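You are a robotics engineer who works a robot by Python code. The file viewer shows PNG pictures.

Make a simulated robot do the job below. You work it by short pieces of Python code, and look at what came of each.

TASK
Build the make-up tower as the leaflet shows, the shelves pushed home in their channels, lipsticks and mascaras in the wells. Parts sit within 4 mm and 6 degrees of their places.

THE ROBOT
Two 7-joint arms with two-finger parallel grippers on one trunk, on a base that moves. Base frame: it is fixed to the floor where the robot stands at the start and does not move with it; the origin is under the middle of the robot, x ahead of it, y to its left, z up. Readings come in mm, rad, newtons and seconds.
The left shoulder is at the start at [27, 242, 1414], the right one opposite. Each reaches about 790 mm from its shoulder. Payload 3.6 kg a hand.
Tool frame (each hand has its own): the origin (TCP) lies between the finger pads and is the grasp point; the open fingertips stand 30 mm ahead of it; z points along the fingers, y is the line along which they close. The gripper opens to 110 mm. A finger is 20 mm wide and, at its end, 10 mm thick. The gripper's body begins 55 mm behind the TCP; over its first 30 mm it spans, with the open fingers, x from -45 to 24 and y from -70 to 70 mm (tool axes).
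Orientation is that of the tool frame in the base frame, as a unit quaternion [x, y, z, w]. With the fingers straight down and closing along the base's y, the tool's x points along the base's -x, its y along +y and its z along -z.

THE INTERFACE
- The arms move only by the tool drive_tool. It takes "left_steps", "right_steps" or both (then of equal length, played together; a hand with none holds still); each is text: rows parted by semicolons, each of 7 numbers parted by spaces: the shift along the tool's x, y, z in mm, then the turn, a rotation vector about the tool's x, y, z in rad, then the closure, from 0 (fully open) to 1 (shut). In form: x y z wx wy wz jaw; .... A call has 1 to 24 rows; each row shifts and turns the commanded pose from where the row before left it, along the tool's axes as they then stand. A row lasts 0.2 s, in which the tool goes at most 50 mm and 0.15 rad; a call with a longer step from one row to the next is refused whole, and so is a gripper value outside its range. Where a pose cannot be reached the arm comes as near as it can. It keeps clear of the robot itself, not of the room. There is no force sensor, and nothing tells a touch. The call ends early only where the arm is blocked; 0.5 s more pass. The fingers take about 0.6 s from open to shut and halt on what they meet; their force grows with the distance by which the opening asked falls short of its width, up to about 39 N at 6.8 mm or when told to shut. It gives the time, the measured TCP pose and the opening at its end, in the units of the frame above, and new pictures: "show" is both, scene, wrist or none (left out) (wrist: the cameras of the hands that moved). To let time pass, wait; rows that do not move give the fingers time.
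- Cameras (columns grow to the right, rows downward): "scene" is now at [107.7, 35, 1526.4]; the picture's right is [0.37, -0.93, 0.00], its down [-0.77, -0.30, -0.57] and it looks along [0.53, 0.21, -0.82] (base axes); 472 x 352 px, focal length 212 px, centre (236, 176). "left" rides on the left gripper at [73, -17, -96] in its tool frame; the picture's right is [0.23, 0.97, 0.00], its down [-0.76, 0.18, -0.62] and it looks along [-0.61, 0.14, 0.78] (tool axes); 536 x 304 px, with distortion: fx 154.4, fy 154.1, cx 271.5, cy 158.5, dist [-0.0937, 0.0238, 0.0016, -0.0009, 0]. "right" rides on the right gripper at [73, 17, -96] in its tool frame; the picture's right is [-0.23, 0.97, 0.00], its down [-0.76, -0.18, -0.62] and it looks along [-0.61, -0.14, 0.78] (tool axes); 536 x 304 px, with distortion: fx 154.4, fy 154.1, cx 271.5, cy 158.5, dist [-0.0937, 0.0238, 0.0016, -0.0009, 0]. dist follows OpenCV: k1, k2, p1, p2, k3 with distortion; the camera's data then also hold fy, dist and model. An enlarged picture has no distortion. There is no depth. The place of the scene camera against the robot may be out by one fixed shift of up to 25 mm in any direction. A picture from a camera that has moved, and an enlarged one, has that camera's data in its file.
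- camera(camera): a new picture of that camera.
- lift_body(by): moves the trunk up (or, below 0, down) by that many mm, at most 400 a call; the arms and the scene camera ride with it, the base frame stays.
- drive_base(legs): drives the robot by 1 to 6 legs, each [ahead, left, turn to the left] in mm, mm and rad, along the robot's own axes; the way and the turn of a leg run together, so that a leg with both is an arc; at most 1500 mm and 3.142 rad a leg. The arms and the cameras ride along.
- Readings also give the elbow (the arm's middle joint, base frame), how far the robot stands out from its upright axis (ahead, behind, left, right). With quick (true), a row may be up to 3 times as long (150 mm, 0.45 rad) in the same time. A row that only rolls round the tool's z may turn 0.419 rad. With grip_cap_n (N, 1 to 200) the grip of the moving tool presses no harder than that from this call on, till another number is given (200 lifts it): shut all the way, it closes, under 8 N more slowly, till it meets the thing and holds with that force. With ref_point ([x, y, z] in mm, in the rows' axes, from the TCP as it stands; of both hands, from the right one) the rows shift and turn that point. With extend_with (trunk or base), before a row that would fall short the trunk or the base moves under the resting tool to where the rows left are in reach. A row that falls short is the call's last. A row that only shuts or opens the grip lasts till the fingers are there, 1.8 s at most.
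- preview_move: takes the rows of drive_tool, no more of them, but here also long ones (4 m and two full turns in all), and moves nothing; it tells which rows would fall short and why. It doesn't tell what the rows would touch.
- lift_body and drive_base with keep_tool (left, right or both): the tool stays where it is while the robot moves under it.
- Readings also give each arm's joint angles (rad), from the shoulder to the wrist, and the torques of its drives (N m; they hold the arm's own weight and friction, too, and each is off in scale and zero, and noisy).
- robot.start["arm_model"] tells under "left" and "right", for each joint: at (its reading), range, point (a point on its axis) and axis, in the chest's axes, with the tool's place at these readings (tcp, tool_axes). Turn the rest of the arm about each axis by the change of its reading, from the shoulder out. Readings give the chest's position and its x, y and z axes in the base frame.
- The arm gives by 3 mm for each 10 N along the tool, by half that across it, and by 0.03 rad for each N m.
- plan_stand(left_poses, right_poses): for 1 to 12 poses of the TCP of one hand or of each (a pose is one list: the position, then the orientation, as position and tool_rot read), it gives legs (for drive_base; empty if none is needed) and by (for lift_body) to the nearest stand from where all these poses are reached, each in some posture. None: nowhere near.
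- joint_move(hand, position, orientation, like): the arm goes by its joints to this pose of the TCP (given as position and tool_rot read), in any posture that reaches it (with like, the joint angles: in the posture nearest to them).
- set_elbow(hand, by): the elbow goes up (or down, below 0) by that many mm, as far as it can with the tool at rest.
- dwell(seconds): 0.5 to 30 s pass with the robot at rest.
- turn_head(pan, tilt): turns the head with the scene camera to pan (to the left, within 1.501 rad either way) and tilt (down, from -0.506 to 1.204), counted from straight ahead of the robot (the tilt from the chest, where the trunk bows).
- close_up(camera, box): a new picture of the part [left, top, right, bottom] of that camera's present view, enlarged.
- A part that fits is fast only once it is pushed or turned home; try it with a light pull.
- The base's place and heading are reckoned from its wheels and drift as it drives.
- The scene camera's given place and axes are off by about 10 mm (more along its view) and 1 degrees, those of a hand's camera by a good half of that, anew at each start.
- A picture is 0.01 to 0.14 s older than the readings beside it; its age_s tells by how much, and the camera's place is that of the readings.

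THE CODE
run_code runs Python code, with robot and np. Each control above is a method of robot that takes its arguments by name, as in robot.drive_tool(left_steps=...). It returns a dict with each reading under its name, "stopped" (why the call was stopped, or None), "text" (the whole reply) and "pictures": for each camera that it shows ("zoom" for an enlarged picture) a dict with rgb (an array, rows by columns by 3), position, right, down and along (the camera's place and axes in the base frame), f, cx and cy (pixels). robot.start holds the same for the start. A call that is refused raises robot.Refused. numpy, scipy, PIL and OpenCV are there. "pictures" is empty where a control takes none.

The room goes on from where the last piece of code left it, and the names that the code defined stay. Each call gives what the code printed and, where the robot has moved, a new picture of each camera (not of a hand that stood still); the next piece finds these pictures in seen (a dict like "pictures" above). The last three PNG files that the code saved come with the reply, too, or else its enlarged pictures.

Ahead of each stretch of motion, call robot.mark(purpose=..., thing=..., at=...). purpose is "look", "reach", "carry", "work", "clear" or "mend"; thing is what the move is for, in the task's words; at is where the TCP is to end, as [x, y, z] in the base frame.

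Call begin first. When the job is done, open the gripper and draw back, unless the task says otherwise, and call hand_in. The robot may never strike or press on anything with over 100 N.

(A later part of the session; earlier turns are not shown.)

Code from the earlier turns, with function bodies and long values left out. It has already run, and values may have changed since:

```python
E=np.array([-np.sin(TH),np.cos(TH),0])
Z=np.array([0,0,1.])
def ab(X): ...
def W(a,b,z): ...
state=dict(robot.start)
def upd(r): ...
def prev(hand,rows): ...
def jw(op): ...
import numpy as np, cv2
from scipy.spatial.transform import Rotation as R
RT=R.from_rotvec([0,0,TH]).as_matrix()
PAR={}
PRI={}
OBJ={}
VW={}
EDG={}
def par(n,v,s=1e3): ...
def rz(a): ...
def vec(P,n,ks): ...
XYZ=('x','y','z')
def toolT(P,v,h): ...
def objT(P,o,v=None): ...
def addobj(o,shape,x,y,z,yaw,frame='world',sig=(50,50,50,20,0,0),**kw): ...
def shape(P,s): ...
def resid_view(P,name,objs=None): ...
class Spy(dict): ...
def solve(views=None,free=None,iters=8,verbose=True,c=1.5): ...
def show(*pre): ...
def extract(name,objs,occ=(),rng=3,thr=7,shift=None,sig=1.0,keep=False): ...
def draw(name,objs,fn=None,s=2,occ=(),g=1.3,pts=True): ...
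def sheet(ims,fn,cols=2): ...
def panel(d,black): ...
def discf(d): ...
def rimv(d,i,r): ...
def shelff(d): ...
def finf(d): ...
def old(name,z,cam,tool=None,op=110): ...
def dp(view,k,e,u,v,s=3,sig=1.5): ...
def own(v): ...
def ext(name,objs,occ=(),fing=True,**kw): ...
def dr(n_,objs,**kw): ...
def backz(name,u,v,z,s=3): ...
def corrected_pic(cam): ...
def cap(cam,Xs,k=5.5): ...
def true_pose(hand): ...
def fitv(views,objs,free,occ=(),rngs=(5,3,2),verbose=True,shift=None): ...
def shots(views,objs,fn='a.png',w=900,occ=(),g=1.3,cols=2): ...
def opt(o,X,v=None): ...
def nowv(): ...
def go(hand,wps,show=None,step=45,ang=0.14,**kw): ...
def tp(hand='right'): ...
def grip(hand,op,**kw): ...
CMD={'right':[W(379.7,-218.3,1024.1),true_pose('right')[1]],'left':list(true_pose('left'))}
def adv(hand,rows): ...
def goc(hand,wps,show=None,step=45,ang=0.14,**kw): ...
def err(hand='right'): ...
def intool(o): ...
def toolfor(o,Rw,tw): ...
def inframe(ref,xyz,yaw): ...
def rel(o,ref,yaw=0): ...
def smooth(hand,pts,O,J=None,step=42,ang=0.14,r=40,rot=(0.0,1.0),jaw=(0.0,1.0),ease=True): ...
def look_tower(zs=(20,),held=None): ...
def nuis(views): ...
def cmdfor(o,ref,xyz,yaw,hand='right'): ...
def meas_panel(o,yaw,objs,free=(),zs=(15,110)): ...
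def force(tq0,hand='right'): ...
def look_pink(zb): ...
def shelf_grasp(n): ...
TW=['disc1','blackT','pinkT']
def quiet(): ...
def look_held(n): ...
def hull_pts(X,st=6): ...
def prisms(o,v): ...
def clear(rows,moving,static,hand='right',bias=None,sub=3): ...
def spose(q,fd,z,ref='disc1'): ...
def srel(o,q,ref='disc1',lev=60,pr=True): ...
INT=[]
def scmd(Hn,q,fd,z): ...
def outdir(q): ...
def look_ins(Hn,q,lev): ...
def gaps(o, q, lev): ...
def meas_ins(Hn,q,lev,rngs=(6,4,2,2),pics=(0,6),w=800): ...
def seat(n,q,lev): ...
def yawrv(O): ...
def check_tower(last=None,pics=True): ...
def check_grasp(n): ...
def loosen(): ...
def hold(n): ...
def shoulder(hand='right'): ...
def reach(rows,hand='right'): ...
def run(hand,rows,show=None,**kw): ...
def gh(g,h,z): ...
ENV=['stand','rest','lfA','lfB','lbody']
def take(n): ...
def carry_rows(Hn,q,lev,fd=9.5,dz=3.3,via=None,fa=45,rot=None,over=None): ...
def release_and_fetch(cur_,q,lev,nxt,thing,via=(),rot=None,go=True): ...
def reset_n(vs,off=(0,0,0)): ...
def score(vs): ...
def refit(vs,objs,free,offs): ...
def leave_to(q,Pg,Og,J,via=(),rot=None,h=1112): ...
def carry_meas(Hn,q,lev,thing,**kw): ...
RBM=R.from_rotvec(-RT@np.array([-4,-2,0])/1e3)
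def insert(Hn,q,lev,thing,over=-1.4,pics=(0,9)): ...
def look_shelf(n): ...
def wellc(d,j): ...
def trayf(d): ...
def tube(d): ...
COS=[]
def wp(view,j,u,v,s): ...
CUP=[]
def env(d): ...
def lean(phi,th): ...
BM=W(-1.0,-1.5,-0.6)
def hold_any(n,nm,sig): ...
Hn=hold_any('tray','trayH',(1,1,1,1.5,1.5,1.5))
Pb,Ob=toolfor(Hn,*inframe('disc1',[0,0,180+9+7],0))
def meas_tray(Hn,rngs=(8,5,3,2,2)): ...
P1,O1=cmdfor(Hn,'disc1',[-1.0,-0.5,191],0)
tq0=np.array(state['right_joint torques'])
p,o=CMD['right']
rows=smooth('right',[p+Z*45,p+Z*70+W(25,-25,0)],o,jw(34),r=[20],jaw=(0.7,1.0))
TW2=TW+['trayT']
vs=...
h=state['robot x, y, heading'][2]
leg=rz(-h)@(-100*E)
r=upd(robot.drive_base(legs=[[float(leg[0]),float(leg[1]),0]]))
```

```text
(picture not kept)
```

```python
STAND=2;par('st2.x',0,4);par('st2.y',0,4);par('st2.rz',0,6)
def reseat(o):
    q_=OBJ[o]['q'];p=rz(q_*np.pi/2)@np.array([3.,3.,OBJ[o]['lev']])
    for k,v,s_ in zip(('x','y','z','yaw','rx','ry'),(*p,90*q_,0,0),(1.5,1.5,.4,.6,.5,.5)): par(o+'.'+k,v,s_)
reseat('f2T');PAR['disc1.x']=494.4;PAR['disc1.y']=354.0;PAR['disc1.yaw']=-16.57
def look_all():
    return cap('scene',[(opt('disc1',[0,0,190]),5),(opt('disc1',[20,-60,100]),4.5),(opt('disc1',[-50,0,100]),4.5),(opt('disc1',[-50,-30,20]),4.5)])+cap('left',[(opt('disc1',[0,0,160]),4),(opt('disc1',[0,0,100]),4),(opt('disc1',[0,0,30]),4)])
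vs=look_all()+cap('scene',[W(765,-190,905)],6)+cap('right',[(opt('trayT',[0,-40,10]),4),(opt('disc1',[50,-60,130]),4.5),(W(765,-190,905),6)])
ALL=TW2+INT+COS+CUP
for i,rng in enumerate((7,5,3,2)):
    for n_ in vs: ext(n_,ALL,rng=rng,sig=1.3 if VW[n_]['cam']!='left' else 2.0)
    solve(vs,free=['n_','st2.'],iters=4,verbose=i==3,c=max(.8,rng/3))
show('st2');fitv(vs,ALL,INT+['trayT','blackT','pinkT'],rngs=(2,2),verbose=False);show('trayT')
for o_ in INT: gaps(o_,OBJ[o_]['q'],OBJ[o_]['lev'])
shots([vs[1],vs[7],vs[5],vs[9]],ALL,w=700)
```

```text
{'S584': (590, 0.27), 'S585': (655, 0.21), 'S586': (797, 0.19), 'S587': (692, 0.14), 'L588': (511, 0.23), 'L589': (545, 0.24), 'L590': (473, 0.28), 'S591': (548, 0.19), 'R592': (218, 0.56), 'R593': (134, 0.57), 'R594': (372, 0.25)}
st2 x=0.33(0.50) y=-1.12(0.42) rz=0.02(0.85)
trayT x=-0.40(0.12) y=-0.42(0.11) z=180.26(0.12) yaw=0.10(0.05) rx=-0.05(0.06) ry=0.08(0.06)
  n0T gaps [0.89 1.44 0.92 0.27] heights [0.65 1.34 0.26 0.35]
  n2T gaps [0.3  0.35 0.62 0.68] heights [0.15 0.25 0.37 0.44]
  f1T gaps [0.54 0.59 0.9  0.94] heights [0.11 0.09 0.37 0.43]
  f3T gaps [0.84 0.48 0.27 0.53] heights [0.36 0.33 0.12 0.07]
  n3T gaps [0.67 0.28 0.69 1.18] heights [0.22 0.15 0.5  0.66]
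  f2T gaps [ 0.17 -0.21  1.16  1.45] heights [0.54 0.54 0.43 0.95]
  n1T gaps [0.93 1.03 0.27 0.07] heights [-0.01  0.24 -0.15  0.56]
  f0T gaps [0.69 0.76 1.29 1.32] heights [0.13 0.14 0.39 0.45]
at 163 s; pictures: a.png
```

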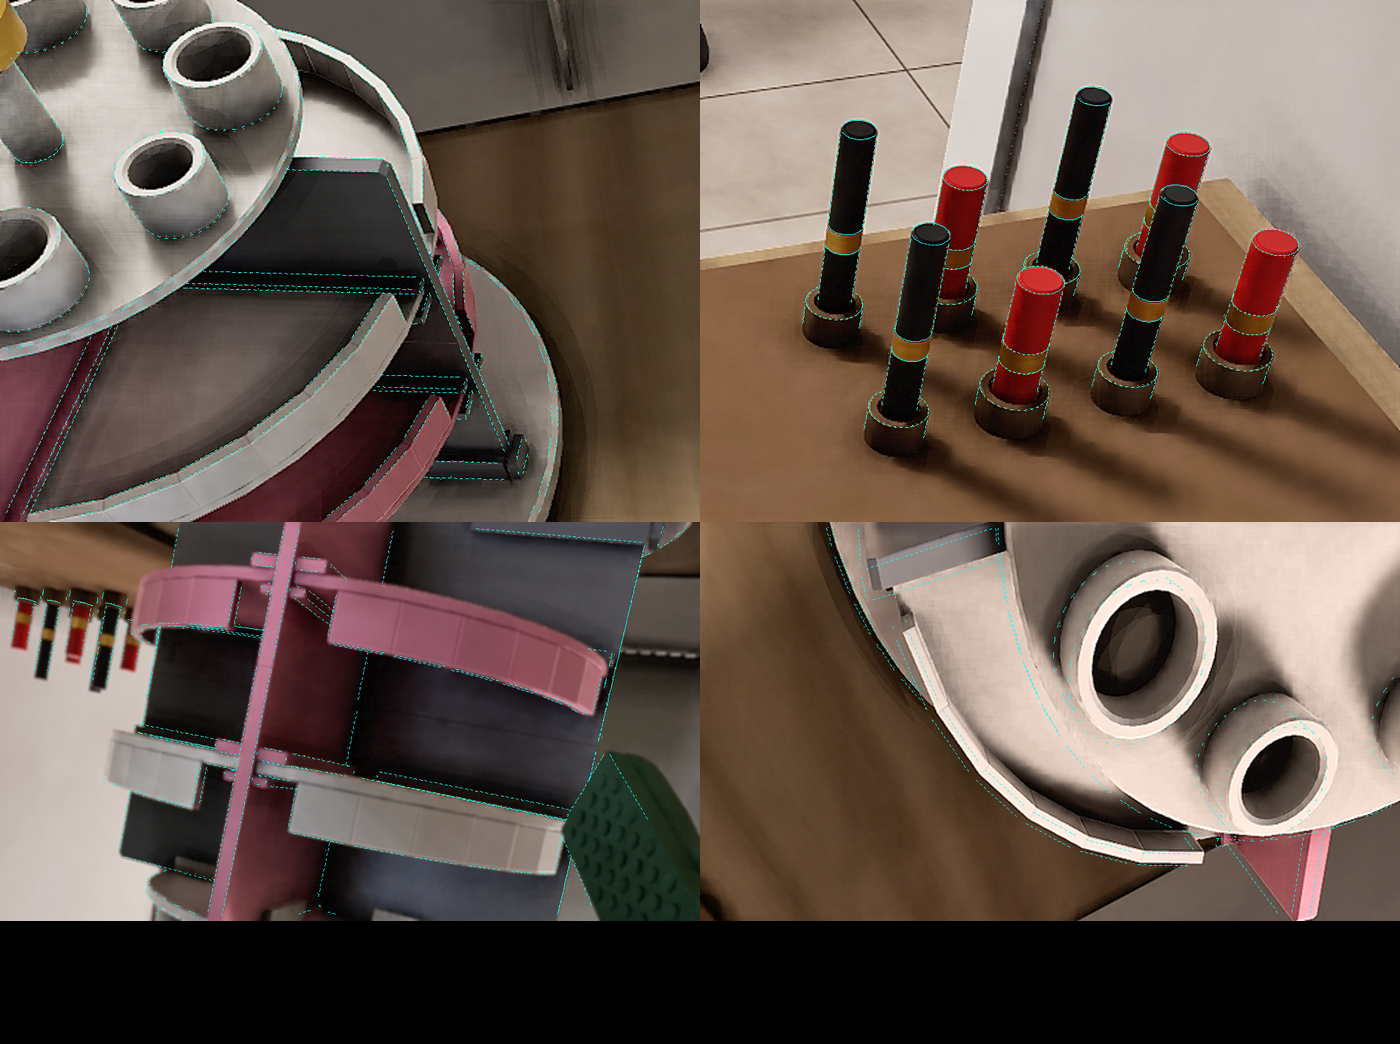

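```python
reseat('f2T');reset_n(vs[8:])
for i,rng in enumerate((4,4,3,2)):
    for n_ in vs: ext(n_,ALL,rng=rng,sig=1.3 if VW[n_]['cam']!='left' else 2.0,shift=16 if (i==0 and VW[n_]['cam']=='right') else None,fing=i>0)
    solve(vs,free=['n_','st2.'],iters=4,verbose=i==3,c=3 if i==0 else max(.8,rng/3))
show('st2');nuis(vs);fitv(vs,ALL,INT+['trayT','blackT','pinkT'],rngs=(2,2),verbose=False);show('trayT')
for o_ in ('f2T','f0T','f3T'): gaps(o_,OBJ[o_]['q'],OBJ[o_]['lev'])
shots([vs[8],vs[9]],ALL,w=700)
```

```text
R592 shift (3, -5); R593 shift (3, -5); R594 shift (0, -1); {'S584': (584, 0.22), 'S585': (657, 0.16), 'S586': (789, 0.15), 'S587': (690, 0.11), 'L588': (515, 0.25), 'L589': (551, 0.25), 'L590': (476, 0.28), 'S591': (547, 0.19), 'R592': (394, 0.24), 'R593': (318, 0.2), 'R594': (372, 0.18)}
st2 x=0.85(0.49) y=-1.61(0.42) rz=-0.41(0.85)
n_right_4364_3579_11862 x=0.45(0.34) y=-0.59(0.36) z=-0.25(0.10) rx=1.00(0.36) ry=-0.27(0.43) rz=0.48(0.85)
n_s_1326_2174_13822 x=0.15(0.39) y=0.52(0.38) z=0.95(0.11) rx=0.93(0.26) ry=0.64(0.24) rz=-0.53(0.85)
n_left_1723_5399_10013 x=-0.48(0.35) y=0.44(0.35) z=-0.48(0.12) rx=0.63(0.51) ry=1.07(0.65) rz=0.52(0.88)
trayT x=-0.51(0.12) y=-0.44(0.10) z=180.27(0.11) yaw=0.09(0.04) rx=-0.08(0.05) ry=0.11(0.05)
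  f2T gaps [1.   0.78 0.43 0.52] heights [ 0.28  0.18  0.04 -0.09]
  f0T gaps [0.61 0.7  0.87 0.91] heights [0.08 0.01 0.35 0.42]
  f3T gaps [0.76 0.41 0.21 0.43] heights [0.34 0.3  0.09 0.01]
at 163 s; pictures: a.png
```

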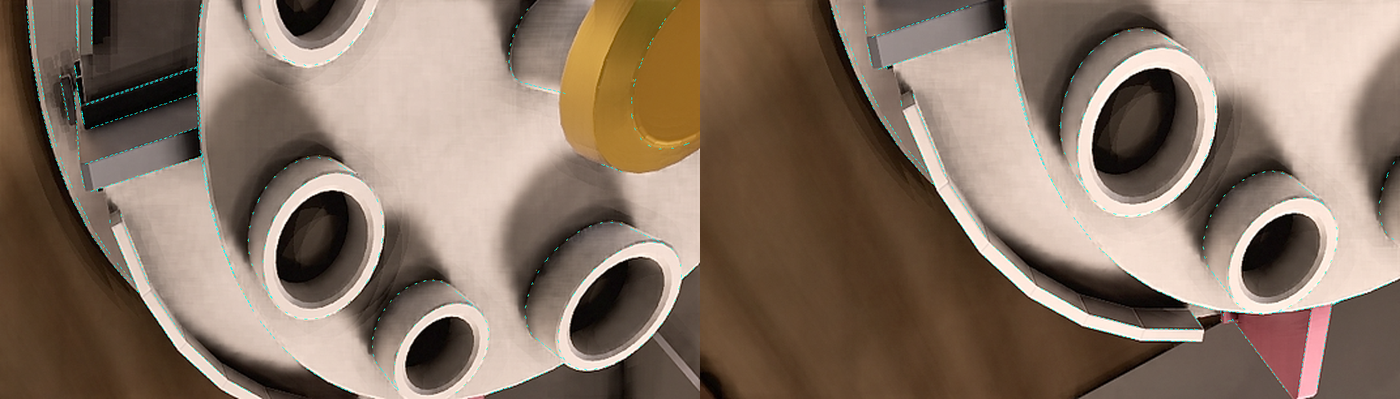

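```python
tpR=true_pose('right');Qs=rz(PAR['st2.rz']/1e3);ts=vec(PAR,'st2',XYZ)
for o_ in ['disc1']+COS+CUP:
    X=RT.T@(Qs.T@(RT@np.array([PAR[o_+'.x'],PAR[o_+'.y'],0])-ts))
    for k,v in zip('xy',X): PAR[o_+'.'+k]=float(v);PRI[o_+'.'+k]=(float(v),PRI[o_+'.'+k][1])
    if o_=='disc1': PAR['disc1.yaw']-=np.degrees(PAR['st2.rz']/1e3)
for k in('x','y','rz'): par('st2.'+k,0,0)
DC=vec(PAR,'disc1',XYZ).copy();print(DC)
def loosen():
    PRI['disc1.x']=(DC[0],0.4);PRI['disc1.y']=(DC[1],0.4);PRI['disc1.yaw']=(PAR['disc1.yaw'],1)
CMD['right']=[true_pose('right')[0]+W(0.8,1.5,0.3),true_pose('right')[1]];CMD['left']=list(true_pose('left'))
INRACK=list(COS);PLACED=[];TH_=32
def hgt(n): return PAR['LI.h'] if n[0]=='l' else PAR['MA.h']
def tube_grasp(n,phi=-12):
    O=lean(phi,TH_);return opt(n,[0,0,hgt(n)-14])-O.apply([0,0,17]),O
def fetch_rows(n,pre,J):
    Pg,Og=tube_grasp(n)
    return smooth('right',pre+[Pg+Z*75-BM,Pg+Z*30-BM,Pg-BM],RBM*Og,J,r=[22]*(len(pre)-1)+[90,40,14],rot=(0.15,0.8),jaw=(0.3,0.7)),Pg
BM=W(-1.0,-1.5,-0.5);RBM=R.identity()
nxt='ln1';rows,Pg=fetch_rows(nxt,[W(590,20,1110)],jw(36))
print(len(rows),prev('right',rows));d=reach(rows);c=clear(rows,['rfA','rfB','rbody'],TW2+INRACK+ENV,bias=BM);quiet()
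for n_ in COS:
    P_,O_=tube_grasp(n_);print(n_,round(np.linalg.norm(P_-O_.apply([0,0,190])-shoulder()[0])),end='; ')
```

```text
[493.851 355.972 872.027]
15 every row is in reach
  wrist dist [401, 389, 376, 362, 353, 350, 353, 362, 377, 396, 418, 445, 467, 477, 483]
  clear rfA [72, 81, 85, 107, 101, 95, 111, 103, 80, 60, 42, 32, 15, 8, 8]
  clear rfB [62, 59, 69, 94, 87, 81, 79, 95, 86, 60, 42, 18, 9, 8, 8]
  clear rbody [106, 92, 91, 95, 95, 82, 77, 78, 96, 124, 108, 88, 54, 30, 20]
mn0 461; mf0 532; ln1 482; lf1 550; mn2 489; mf2 556; ln3 519; lf3 583;
at 163 s; pictures: scene, q.png
```

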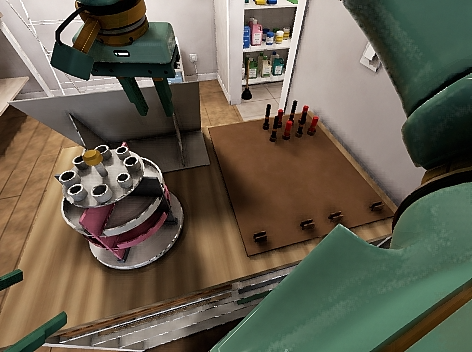

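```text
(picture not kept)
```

```python
def check_tube(n):
    vs=cap('right',[(opt(n,[0,0,45]),3.5),(opt(n,[0,45,35]),4),(opt(n,[0,-45,35]),4)])+cap('scene',[opt(n,[0,0,40])],6)
    objs=INRACK+CUP
    for i,rng in enumerate((5,4,3,2)):
        for n_ in vs: ext(n_,objs,rng=rng,sig=1.3,shift=12 if (i==0 and VW[n_]['cam']=='right') else None,fing=i>0)
        solve(vs,free=['n_']+([n+'.'] if i>=2 else []),iters=4,verbose=False,c=3 if i==0 else max(.8,rng/3))
    print();err();p,o=true_pose('right');d=o.inv().apply(opt(n,[0,0,hgt(n)-14])-p)-[0,0,17]
    print('  res',[round(float(np.median(abs(resid_view(PAR,n_)))),2) for n_ in vs],'tube off in tool axes',d.round(2),'elbow',ab(state['right_elbow']).round());return vs,d
robot.mark(purpose='reach',thing='lipstick',at=list(Pg));run('right',rows);err()
vs,d=check_tube(nxt);shots([vs[0],vs[3]],INRACK+CUP,w=700)
```

```text
at [ 718.14 -163.95  929.7 ] act-cmd [-0.56 -3.5   0.86] mrad [-2.4 -0.3 -1. ] op 35.0
R595 shift (-2, 1); R596 shift (-3, 1); R597 shift (-2, 1); 
  at [ 717.78 -163.52  929.51] act-cmd [-0.91 -3.07  0.67] mrad [-2.2  0.4 -0.3] op 35.0
  res [0.32, 0.44, 0.29, 0.18] tube off in tool axes [1.35 1.7  0.54] elbow [ 388. -254. 1228.]
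at 166 s; pictures: scene, right, a.png
```

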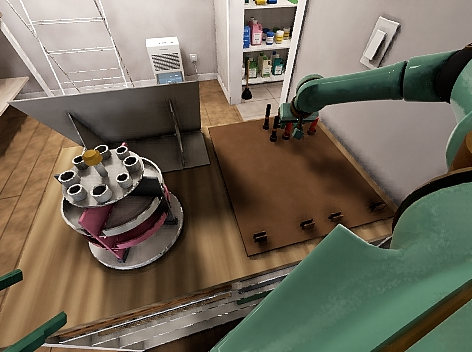

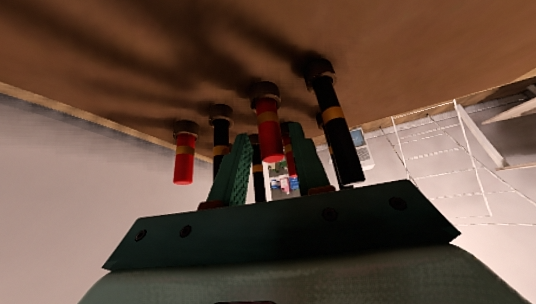

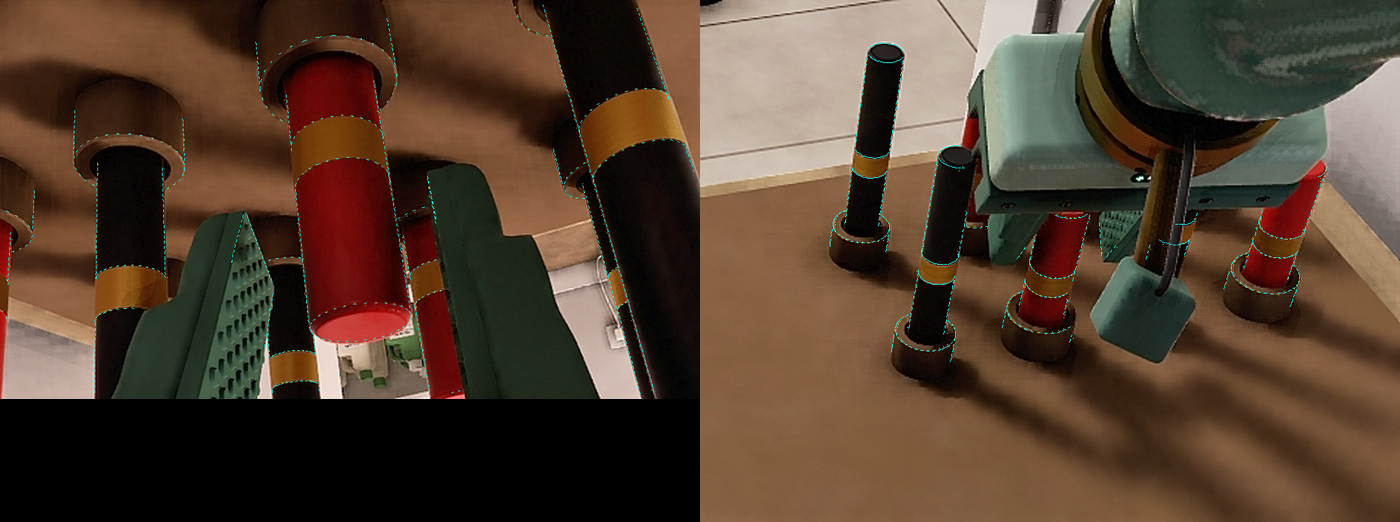

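```python
import inspect
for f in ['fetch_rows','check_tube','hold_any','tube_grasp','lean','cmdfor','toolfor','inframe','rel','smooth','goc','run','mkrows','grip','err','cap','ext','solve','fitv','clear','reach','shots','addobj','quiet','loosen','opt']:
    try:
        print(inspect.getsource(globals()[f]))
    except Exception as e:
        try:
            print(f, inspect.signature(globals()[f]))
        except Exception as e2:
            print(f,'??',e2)
```

```text
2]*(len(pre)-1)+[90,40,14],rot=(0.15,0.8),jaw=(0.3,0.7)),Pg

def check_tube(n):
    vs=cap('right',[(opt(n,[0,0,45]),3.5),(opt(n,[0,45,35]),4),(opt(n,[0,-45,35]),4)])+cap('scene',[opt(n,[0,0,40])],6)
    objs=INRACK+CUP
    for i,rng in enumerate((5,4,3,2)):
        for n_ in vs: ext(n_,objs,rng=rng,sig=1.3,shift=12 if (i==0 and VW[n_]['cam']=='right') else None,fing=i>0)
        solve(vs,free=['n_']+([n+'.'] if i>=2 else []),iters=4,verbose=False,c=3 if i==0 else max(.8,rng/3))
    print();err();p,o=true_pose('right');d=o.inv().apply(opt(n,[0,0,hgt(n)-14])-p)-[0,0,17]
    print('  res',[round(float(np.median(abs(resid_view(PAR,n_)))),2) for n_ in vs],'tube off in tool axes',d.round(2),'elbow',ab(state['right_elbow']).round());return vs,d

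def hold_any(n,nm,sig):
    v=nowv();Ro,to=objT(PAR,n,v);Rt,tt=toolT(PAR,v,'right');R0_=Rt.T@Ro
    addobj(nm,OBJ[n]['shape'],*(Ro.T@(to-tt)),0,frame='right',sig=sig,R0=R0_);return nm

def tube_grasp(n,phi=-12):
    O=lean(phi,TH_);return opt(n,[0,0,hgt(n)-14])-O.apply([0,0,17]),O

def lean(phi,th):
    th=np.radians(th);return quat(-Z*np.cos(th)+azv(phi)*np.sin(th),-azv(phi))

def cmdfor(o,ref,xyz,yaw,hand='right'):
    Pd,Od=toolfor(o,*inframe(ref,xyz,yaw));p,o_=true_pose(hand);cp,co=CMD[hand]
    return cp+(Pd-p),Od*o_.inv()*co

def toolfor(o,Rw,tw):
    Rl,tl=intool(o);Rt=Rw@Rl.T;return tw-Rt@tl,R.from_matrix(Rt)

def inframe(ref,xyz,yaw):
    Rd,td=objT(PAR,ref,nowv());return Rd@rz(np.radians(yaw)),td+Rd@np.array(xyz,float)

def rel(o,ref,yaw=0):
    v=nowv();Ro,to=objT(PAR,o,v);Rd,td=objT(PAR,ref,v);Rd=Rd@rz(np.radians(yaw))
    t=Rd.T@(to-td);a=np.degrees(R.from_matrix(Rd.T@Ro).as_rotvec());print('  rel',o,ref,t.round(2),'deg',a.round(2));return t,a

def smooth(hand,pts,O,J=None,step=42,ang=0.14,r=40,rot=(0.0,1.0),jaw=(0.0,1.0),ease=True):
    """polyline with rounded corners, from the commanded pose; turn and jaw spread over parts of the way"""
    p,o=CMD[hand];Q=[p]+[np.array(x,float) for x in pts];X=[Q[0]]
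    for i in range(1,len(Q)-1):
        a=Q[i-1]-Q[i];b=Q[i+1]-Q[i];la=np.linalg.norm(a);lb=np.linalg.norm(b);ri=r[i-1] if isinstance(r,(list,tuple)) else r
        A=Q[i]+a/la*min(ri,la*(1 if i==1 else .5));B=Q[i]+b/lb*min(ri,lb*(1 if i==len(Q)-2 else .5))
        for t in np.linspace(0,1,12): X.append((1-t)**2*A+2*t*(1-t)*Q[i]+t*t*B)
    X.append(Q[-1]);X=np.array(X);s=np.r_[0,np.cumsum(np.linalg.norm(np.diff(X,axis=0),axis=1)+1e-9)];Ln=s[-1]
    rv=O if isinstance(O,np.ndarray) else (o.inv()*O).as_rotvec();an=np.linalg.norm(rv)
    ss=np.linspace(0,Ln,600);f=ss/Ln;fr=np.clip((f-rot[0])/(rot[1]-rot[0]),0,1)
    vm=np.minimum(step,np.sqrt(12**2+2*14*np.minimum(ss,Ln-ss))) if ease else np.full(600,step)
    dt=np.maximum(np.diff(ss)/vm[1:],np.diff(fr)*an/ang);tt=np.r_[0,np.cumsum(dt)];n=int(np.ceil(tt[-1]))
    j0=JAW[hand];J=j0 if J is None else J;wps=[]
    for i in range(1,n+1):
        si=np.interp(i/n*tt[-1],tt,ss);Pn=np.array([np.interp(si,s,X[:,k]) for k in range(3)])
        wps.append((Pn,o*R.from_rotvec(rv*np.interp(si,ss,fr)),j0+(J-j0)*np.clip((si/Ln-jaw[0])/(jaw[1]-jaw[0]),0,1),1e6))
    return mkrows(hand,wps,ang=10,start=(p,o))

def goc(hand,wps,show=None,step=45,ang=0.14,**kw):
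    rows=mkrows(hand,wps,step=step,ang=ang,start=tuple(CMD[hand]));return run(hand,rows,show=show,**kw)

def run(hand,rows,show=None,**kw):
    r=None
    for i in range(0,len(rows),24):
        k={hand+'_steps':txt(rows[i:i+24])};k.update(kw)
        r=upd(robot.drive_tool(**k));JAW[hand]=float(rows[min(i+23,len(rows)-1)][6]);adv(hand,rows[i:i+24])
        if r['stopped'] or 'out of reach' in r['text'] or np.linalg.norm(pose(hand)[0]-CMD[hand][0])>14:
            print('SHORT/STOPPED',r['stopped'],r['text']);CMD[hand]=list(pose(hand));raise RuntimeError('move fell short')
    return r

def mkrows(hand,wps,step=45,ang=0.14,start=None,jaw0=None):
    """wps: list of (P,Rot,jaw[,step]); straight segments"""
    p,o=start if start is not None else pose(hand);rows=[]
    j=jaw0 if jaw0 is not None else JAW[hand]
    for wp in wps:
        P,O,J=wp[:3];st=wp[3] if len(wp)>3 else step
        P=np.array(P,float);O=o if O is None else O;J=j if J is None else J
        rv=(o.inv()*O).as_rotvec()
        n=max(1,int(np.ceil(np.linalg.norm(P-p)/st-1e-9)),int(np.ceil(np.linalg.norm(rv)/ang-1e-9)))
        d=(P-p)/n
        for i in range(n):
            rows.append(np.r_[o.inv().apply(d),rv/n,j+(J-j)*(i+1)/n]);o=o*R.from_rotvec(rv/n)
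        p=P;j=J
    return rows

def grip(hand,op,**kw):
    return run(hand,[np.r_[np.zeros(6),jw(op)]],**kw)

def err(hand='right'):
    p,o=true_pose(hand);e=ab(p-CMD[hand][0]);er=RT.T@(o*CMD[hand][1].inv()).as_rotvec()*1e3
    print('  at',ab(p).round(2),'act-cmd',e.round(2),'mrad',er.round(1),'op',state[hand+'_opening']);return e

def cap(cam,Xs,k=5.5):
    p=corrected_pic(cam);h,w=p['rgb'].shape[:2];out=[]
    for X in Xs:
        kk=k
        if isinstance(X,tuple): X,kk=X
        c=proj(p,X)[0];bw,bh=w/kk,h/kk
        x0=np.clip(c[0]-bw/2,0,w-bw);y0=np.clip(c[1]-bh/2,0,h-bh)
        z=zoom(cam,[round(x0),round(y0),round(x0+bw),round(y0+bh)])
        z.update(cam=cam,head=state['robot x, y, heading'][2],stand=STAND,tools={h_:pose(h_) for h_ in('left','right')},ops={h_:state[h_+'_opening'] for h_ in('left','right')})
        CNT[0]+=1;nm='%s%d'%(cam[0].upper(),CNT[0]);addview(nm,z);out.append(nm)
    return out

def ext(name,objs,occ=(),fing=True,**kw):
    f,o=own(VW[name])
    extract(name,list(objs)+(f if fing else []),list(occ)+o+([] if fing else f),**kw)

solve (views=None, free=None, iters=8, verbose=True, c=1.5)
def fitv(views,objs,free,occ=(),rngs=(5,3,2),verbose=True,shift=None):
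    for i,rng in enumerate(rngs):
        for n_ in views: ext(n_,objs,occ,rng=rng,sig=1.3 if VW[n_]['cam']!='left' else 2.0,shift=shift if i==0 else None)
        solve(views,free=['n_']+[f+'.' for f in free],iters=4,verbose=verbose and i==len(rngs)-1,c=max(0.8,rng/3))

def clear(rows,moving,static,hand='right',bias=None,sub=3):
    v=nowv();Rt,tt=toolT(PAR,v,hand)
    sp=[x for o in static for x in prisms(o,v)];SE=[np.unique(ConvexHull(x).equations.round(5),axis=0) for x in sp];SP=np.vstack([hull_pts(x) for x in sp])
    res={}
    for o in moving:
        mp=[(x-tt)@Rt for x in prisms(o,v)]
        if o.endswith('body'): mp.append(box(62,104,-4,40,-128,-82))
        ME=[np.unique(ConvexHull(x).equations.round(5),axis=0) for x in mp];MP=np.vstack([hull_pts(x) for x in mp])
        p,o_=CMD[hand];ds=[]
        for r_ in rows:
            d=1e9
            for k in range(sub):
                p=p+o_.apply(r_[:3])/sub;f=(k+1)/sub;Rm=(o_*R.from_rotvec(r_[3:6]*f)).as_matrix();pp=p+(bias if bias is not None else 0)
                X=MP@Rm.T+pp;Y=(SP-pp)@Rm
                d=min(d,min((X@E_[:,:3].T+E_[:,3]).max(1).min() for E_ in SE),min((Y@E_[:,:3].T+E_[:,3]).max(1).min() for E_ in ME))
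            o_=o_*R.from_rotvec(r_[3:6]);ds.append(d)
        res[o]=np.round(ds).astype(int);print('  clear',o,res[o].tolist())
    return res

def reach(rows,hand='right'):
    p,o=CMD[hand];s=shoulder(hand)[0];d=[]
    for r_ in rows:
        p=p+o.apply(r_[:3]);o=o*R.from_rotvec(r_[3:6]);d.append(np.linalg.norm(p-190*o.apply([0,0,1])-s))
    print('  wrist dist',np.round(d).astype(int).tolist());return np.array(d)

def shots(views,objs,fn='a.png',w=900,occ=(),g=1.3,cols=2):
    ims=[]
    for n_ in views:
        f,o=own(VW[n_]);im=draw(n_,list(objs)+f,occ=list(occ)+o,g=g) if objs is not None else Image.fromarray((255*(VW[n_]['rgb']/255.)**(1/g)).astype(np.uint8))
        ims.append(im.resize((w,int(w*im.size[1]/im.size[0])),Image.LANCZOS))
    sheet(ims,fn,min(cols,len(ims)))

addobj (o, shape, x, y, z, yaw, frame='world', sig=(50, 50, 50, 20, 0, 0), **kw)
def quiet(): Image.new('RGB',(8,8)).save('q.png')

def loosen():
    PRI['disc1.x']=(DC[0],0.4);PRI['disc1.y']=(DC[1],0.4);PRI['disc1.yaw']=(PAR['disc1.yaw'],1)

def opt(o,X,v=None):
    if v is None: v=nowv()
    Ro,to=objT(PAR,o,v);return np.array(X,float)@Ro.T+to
at 166 s; pictures: none, as the robot has not moved
```

```python
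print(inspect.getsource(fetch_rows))
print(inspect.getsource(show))
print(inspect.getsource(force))
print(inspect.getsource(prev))
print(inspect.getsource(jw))
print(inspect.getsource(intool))
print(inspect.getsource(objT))
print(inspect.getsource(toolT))
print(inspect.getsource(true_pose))
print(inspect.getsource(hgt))
print(BM,RBM,TH_,INRACK,COS,CUP,ENV,INT,TW2)
print([k for k in PAR if k.startswith('n_')], [k for k in PAR if k.startswith('ln1')])
vs,d=check_tube('ln1')
shots(vs,INRACK+CUP,w=900)
```

```text
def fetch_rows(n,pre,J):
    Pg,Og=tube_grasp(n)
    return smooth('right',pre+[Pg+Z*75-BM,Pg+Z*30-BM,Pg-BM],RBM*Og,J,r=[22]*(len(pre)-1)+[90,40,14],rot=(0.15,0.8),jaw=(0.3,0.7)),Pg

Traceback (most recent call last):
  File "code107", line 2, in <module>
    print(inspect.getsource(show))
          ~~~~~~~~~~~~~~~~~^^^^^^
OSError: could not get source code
at 166 s; pictures: none, as the robot has not moved
```

```python
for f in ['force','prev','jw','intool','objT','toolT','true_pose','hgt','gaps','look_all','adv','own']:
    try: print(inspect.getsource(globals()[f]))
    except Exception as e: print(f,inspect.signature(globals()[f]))
print(BM,RBM.as_rotvec(),TH_,INRACK,COS,CUP,ENV,INT,TW2)
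print([k for k in PAR if k.startswith('n_')], [(k,round(PAR[k],2),PRI.get(k)) for k in PAR if k.startswith('ln1')])
vs,d=check_tube('ln1')
shots(vs,INRACK+CUP,w=900)
```

```text
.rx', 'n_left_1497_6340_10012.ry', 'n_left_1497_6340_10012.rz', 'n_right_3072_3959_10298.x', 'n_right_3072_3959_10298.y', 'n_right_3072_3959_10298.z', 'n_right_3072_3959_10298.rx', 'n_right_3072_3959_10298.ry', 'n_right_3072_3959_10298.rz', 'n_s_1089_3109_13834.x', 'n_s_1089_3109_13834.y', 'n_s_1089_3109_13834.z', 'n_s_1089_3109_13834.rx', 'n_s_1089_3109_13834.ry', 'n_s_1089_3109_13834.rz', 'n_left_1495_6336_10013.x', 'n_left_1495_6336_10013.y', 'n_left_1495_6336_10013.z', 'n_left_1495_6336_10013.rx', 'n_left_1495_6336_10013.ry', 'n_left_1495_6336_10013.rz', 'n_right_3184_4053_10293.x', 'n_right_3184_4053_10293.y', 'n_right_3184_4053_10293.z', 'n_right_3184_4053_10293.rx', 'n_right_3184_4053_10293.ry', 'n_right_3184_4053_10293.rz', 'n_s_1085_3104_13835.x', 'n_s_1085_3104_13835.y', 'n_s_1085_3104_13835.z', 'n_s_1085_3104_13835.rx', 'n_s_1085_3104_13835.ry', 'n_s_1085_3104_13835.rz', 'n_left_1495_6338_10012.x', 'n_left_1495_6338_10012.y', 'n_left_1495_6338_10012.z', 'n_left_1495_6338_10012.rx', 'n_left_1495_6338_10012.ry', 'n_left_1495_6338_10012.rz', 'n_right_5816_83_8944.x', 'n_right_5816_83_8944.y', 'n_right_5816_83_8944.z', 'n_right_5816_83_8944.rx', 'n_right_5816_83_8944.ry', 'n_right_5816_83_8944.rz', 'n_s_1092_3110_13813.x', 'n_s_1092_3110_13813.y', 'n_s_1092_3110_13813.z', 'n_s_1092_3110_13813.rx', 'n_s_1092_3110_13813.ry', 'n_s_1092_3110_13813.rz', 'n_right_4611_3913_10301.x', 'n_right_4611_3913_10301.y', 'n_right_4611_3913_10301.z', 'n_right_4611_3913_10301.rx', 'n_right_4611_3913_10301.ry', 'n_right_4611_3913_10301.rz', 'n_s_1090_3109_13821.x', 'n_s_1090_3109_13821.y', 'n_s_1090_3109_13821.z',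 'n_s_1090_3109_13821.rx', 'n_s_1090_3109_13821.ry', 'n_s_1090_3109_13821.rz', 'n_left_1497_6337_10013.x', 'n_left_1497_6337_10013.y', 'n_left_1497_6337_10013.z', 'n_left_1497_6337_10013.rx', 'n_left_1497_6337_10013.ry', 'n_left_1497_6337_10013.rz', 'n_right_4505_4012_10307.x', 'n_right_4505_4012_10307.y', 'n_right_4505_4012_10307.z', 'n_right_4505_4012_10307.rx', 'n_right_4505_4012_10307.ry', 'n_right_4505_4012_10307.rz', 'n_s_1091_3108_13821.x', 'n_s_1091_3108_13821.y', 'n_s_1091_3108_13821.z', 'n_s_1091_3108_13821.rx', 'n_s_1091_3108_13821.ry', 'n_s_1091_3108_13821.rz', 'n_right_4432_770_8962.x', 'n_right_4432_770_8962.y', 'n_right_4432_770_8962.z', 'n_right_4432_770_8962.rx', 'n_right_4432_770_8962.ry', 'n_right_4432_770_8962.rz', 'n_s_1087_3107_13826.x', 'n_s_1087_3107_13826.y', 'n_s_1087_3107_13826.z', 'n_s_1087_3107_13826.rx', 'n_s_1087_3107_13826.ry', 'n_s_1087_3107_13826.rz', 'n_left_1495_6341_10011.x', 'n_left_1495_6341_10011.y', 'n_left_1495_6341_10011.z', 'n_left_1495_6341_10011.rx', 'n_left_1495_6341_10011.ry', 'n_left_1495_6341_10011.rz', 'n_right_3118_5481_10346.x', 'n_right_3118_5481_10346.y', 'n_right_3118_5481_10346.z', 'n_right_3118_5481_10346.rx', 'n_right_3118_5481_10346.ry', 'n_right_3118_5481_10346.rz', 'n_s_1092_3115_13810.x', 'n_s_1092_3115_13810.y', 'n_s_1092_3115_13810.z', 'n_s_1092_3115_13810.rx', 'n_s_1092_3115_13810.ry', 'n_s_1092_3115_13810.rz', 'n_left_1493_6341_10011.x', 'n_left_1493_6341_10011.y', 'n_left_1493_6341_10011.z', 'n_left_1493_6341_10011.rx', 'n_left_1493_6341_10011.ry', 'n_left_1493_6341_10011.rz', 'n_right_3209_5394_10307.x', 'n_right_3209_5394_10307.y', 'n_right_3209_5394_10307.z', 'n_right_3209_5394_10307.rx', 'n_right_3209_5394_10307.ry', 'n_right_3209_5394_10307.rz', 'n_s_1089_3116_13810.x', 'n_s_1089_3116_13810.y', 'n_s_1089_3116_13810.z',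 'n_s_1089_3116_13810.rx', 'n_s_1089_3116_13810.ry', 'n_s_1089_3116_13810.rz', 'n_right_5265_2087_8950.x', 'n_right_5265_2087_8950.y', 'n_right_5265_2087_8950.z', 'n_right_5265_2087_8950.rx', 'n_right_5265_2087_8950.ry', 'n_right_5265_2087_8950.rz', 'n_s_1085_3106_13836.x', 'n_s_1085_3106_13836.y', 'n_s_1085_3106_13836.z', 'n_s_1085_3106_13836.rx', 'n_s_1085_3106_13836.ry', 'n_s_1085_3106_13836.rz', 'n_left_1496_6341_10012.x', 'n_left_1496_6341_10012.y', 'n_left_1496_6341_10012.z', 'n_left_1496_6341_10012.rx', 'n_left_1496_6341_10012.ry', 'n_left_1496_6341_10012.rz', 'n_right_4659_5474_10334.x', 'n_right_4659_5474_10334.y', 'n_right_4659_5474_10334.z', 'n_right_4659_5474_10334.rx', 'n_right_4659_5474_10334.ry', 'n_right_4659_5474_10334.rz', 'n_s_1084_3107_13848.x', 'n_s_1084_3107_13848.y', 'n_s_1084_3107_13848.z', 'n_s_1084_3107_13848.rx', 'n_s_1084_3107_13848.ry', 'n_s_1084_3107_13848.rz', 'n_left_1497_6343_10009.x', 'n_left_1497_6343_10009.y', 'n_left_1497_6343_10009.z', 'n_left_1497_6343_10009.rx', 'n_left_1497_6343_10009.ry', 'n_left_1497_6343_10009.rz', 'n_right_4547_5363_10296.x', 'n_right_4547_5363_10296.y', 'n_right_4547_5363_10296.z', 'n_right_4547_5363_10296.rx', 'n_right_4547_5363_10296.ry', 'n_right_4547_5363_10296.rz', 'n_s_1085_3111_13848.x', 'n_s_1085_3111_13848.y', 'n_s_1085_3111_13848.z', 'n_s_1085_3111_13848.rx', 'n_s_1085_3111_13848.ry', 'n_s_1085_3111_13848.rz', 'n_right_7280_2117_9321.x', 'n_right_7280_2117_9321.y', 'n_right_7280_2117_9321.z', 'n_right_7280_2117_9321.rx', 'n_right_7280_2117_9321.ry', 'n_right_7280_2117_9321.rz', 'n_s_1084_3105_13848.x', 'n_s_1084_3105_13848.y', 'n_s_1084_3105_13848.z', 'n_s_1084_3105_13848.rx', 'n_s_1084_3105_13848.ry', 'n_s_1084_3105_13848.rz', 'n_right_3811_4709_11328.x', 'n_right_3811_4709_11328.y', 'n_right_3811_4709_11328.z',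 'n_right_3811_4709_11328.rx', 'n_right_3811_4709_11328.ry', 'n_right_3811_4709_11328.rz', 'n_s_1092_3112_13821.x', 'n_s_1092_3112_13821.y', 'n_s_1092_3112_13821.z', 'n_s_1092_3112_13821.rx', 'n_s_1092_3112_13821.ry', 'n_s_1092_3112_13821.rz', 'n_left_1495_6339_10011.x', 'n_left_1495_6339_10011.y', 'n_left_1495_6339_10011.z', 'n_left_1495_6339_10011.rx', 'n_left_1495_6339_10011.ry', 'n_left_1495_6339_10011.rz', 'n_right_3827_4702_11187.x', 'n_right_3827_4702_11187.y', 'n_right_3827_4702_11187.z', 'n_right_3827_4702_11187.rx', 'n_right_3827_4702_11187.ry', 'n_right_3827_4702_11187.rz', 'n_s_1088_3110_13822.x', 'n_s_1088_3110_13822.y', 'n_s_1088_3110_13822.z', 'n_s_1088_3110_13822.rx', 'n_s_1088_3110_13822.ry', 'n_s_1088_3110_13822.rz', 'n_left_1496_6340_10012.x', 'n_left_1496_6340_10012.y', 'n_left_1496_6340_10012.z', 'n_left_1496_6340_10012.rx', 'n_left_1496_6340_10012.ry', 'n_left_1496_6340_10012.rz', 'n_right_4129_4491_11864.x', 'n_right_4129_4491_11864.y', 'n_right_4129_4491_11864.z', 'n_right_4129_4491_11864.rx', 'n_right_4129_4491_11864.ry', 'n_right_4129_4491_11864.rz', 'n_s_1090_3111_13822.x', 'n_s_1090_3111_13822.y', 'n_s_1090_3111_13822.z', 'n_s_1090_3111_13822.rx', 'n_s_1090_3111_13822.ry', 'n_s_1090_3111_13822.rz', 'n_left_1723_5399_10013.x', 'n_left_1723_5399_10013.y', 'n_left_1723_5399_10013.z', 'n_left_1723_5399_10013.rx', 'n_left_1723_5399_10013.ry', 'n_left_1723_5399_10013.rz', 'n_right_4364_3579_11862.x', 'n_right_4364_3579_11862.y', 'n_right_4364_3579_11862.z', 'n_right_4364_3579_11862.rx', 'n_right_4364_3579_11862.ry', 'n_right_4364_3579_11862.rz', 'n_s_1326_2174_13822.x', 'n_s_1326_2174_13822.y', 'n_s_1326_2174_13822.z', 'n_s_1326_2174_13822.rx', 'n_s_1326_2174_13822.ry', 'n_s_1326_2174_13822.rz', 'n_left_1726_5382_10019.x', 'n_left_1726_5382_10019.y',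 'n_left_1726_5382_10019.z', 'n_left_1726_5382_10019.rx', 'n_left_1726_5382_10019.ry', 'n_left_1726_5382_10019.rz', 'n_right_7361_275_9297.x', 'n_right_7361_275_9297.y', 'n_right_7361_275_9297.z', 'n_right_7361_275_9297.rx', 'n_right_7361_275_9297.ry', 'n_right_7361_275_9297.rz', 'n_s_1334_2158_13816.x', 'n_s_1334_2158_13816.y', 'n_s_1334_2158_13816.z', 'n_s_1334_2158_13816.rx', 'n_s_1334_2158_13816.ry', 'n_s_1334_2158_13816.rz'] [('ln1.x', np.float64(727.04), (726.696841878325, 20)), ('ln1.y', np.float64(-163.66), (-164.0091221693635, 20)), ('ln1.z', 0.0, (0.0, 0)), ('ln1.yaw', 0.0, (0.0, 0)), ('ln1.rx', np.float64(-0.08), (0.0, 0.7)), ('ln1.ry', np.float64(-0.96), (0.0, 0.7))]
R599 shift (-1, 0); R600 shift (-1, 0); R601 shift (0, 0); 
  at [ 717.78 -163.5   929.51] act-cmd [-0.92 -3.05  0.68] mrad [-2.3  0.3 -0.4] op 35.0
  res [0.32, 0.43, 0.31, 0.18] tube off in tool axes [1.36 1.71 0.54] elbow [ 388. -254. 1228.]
at 166 s; pictures: a.png
```

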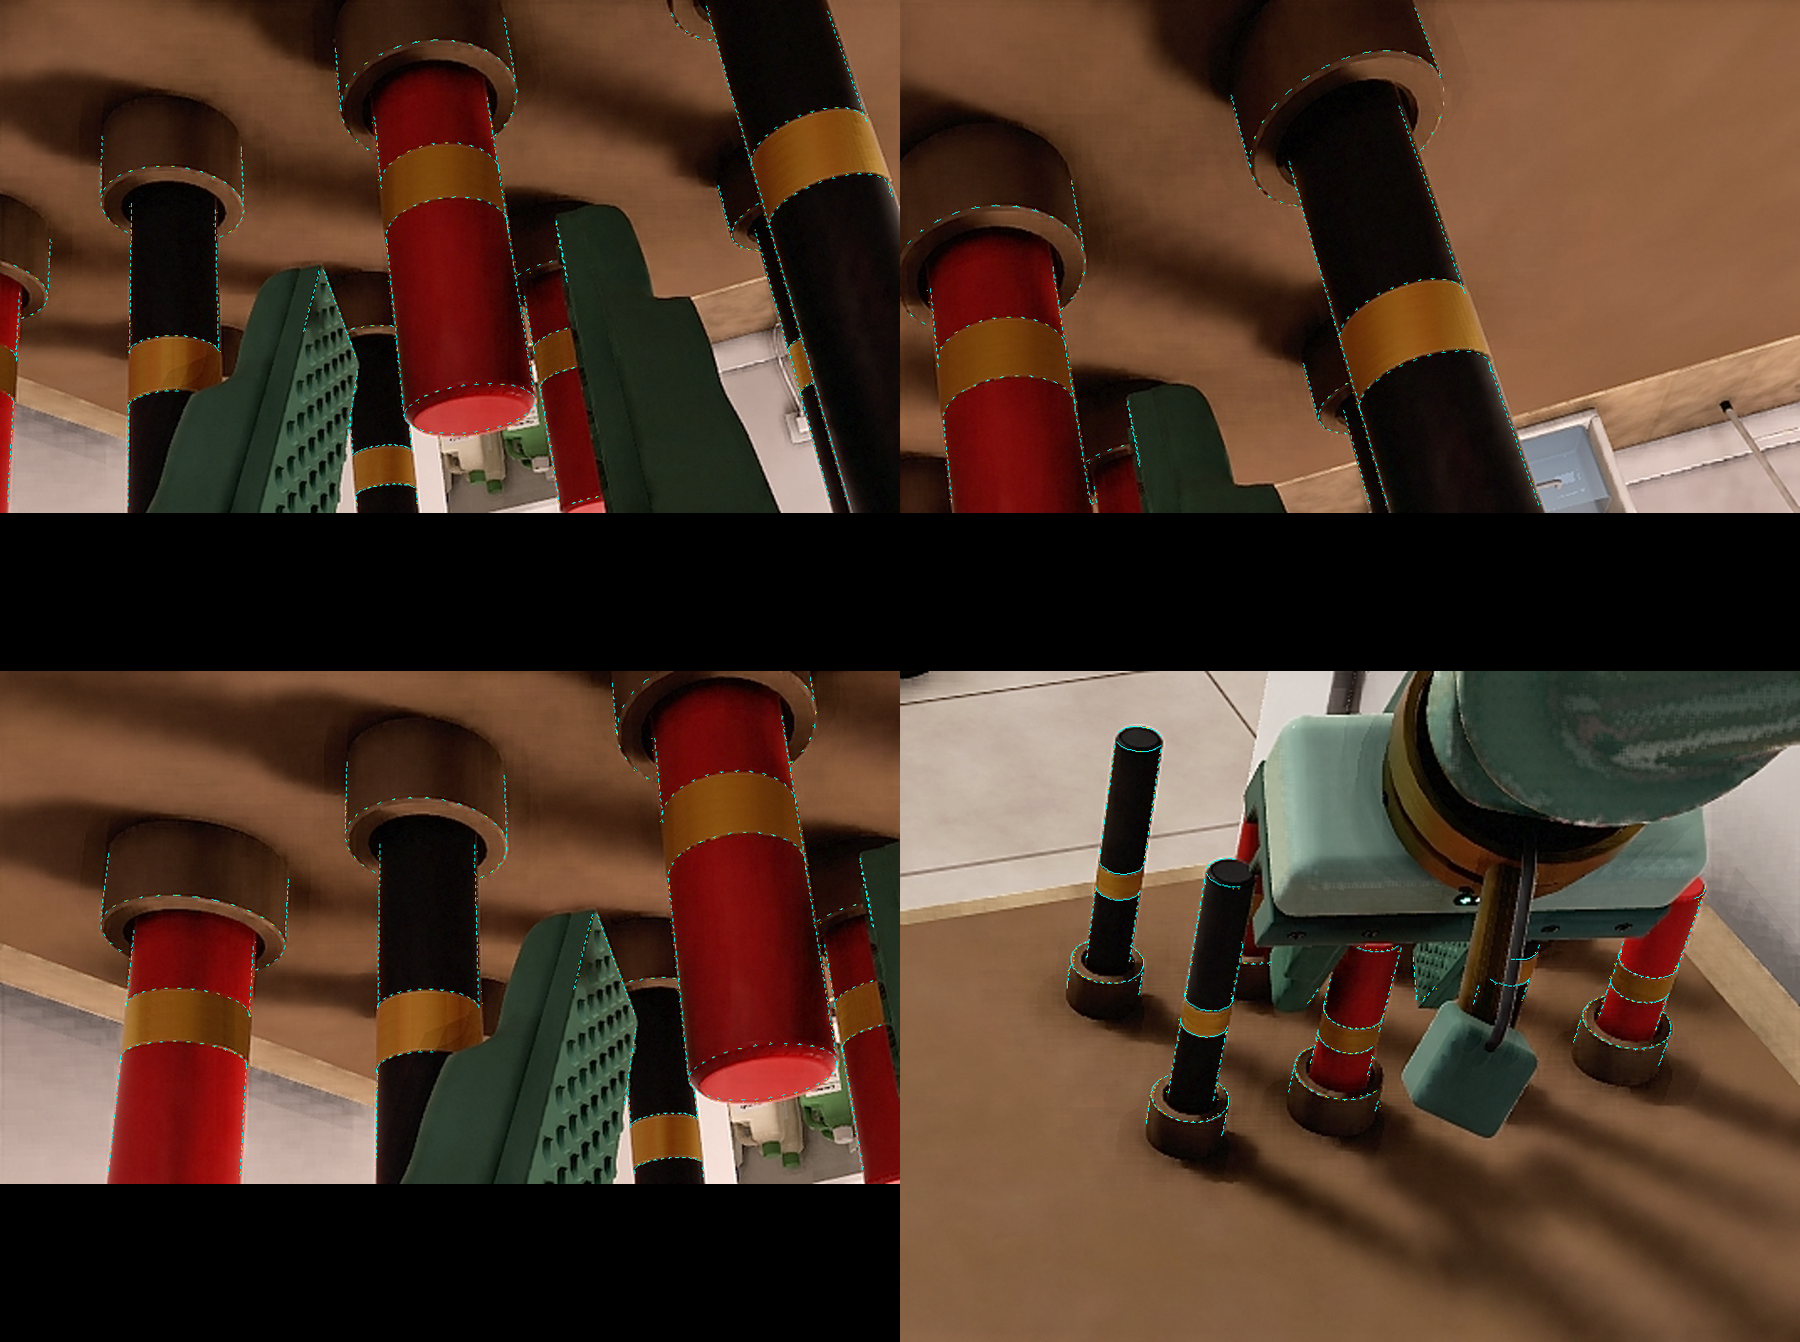

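```python
print(BM,RBM.as_rotvec(),TH_,INRACK,COS,CUP,ENV,INT,TW2)
print(shape(PAR,'tray')[3] if True else '')
print([(k,round(float(PAR[k]),2),PRI.get(k)) for k in PAR if k.startswith('trayT') or k.startswith('disc1')])
quiet()
```

```text
[-0.578 -1.708 -0.5  ] [0. 0. 0.] 32 ['mn0', 'mf0', 'ln1', 'lf1', 'mn2', 'mf2', 'ln3', 'lf3'] ['mn0', 'mf0', 'ln1', 'lf1', 'mn2', 'mf2', 'ln3', 'lf3'] ['cmn0', 'cmf0', 'cln1', 'clf1', 'cmn2', 'cmf2', 'cln3', 'clf3'] ['stand', 'rest', 'lfA', 'lfB', 'lbody'] ['n0T', 'n2T', 'f1T', 'f3T', 'n3T', 'f2T', 'n1T', 'f0T'] ['disc1', 'blackT', 'pinkT', 'trayT']
<D object at 0x7fc121e63770>
[('disc1.x', 493.85, (493.8505308610297, 0.5)), ('disc1.y', 355.97, (355.97161526047717, 0.5)), ('disc1.z', 872.03, (872.0161000177645, 0.1)), ('disc1.yaw', -16.55, (np.float64(-16.550059721171817), 2)), ('disc1.rx', 0.0, (0.0, 0)), ('disc1.ry', 0.0, (0.0, 0)), ('trayT.x', -0.51, (-0.6, 1.5)), ('trayT.y', -0.44, (-0.6, 1.5)), ('trayT.z', 180.27, (180.2, 0.5)), ('trayT.yaw', 0.09, (0.0, 1)), ('trayT.rx', -0.08, (0.0, 0.3)), ('trayT.ry', 0.11, (0.0, 0.3))]
at 166 s; pictures: q.png
```

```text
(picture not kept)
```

```python
BM=W(-1,-3,0.5)
p,o=CMD['right']
Pn=p+o.apply([0.8,1.7,0])
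robot.mark(purpose='reach',thing='lipstick',at=[float(x) for x in Pn])
run('right',[np.r_[0.8,1.7,0,0,0,0,jw(26)],np.r_[np.zeros(6),1.0]])
err()
vs,d=check_tube('ln1')
print([(k,round(float(PAR[k]),2)) for k in PAR if k.startswith('ln1')])
shots(vs,INRACK+CUP,w=900)
```

```text
at [ 717.53 -162.34  928.7 ] act-cmd [-0.85 -3.7   0.29] mrad [-2.4 -0.3 -1. ] op 17.1
R603 shift (-4, -1); R604 shift (-5, -1); R605 shift (-5, -1); 
  at [ 717.81 -161.22  929.07] act-cmd [-0.57 -2.58  0.66] mrad [-1.9  0.5  0.1] op 17.1
  res [0.28, 0.37, 0.25, 0.17] tube off in tool axes [ 0.71 -0.    0.43] elbow [ 390. -256. 1228.]
[('ln1.x', 726.91), ('ln1.y', -162.84), ('ln1.z', 0.0), ('ln1.yaw', 0.0), ('ln1.rx', 0.21), ('ln1.ry', -0.68)]
at 167 s; pictures: scene, right, a.png
```

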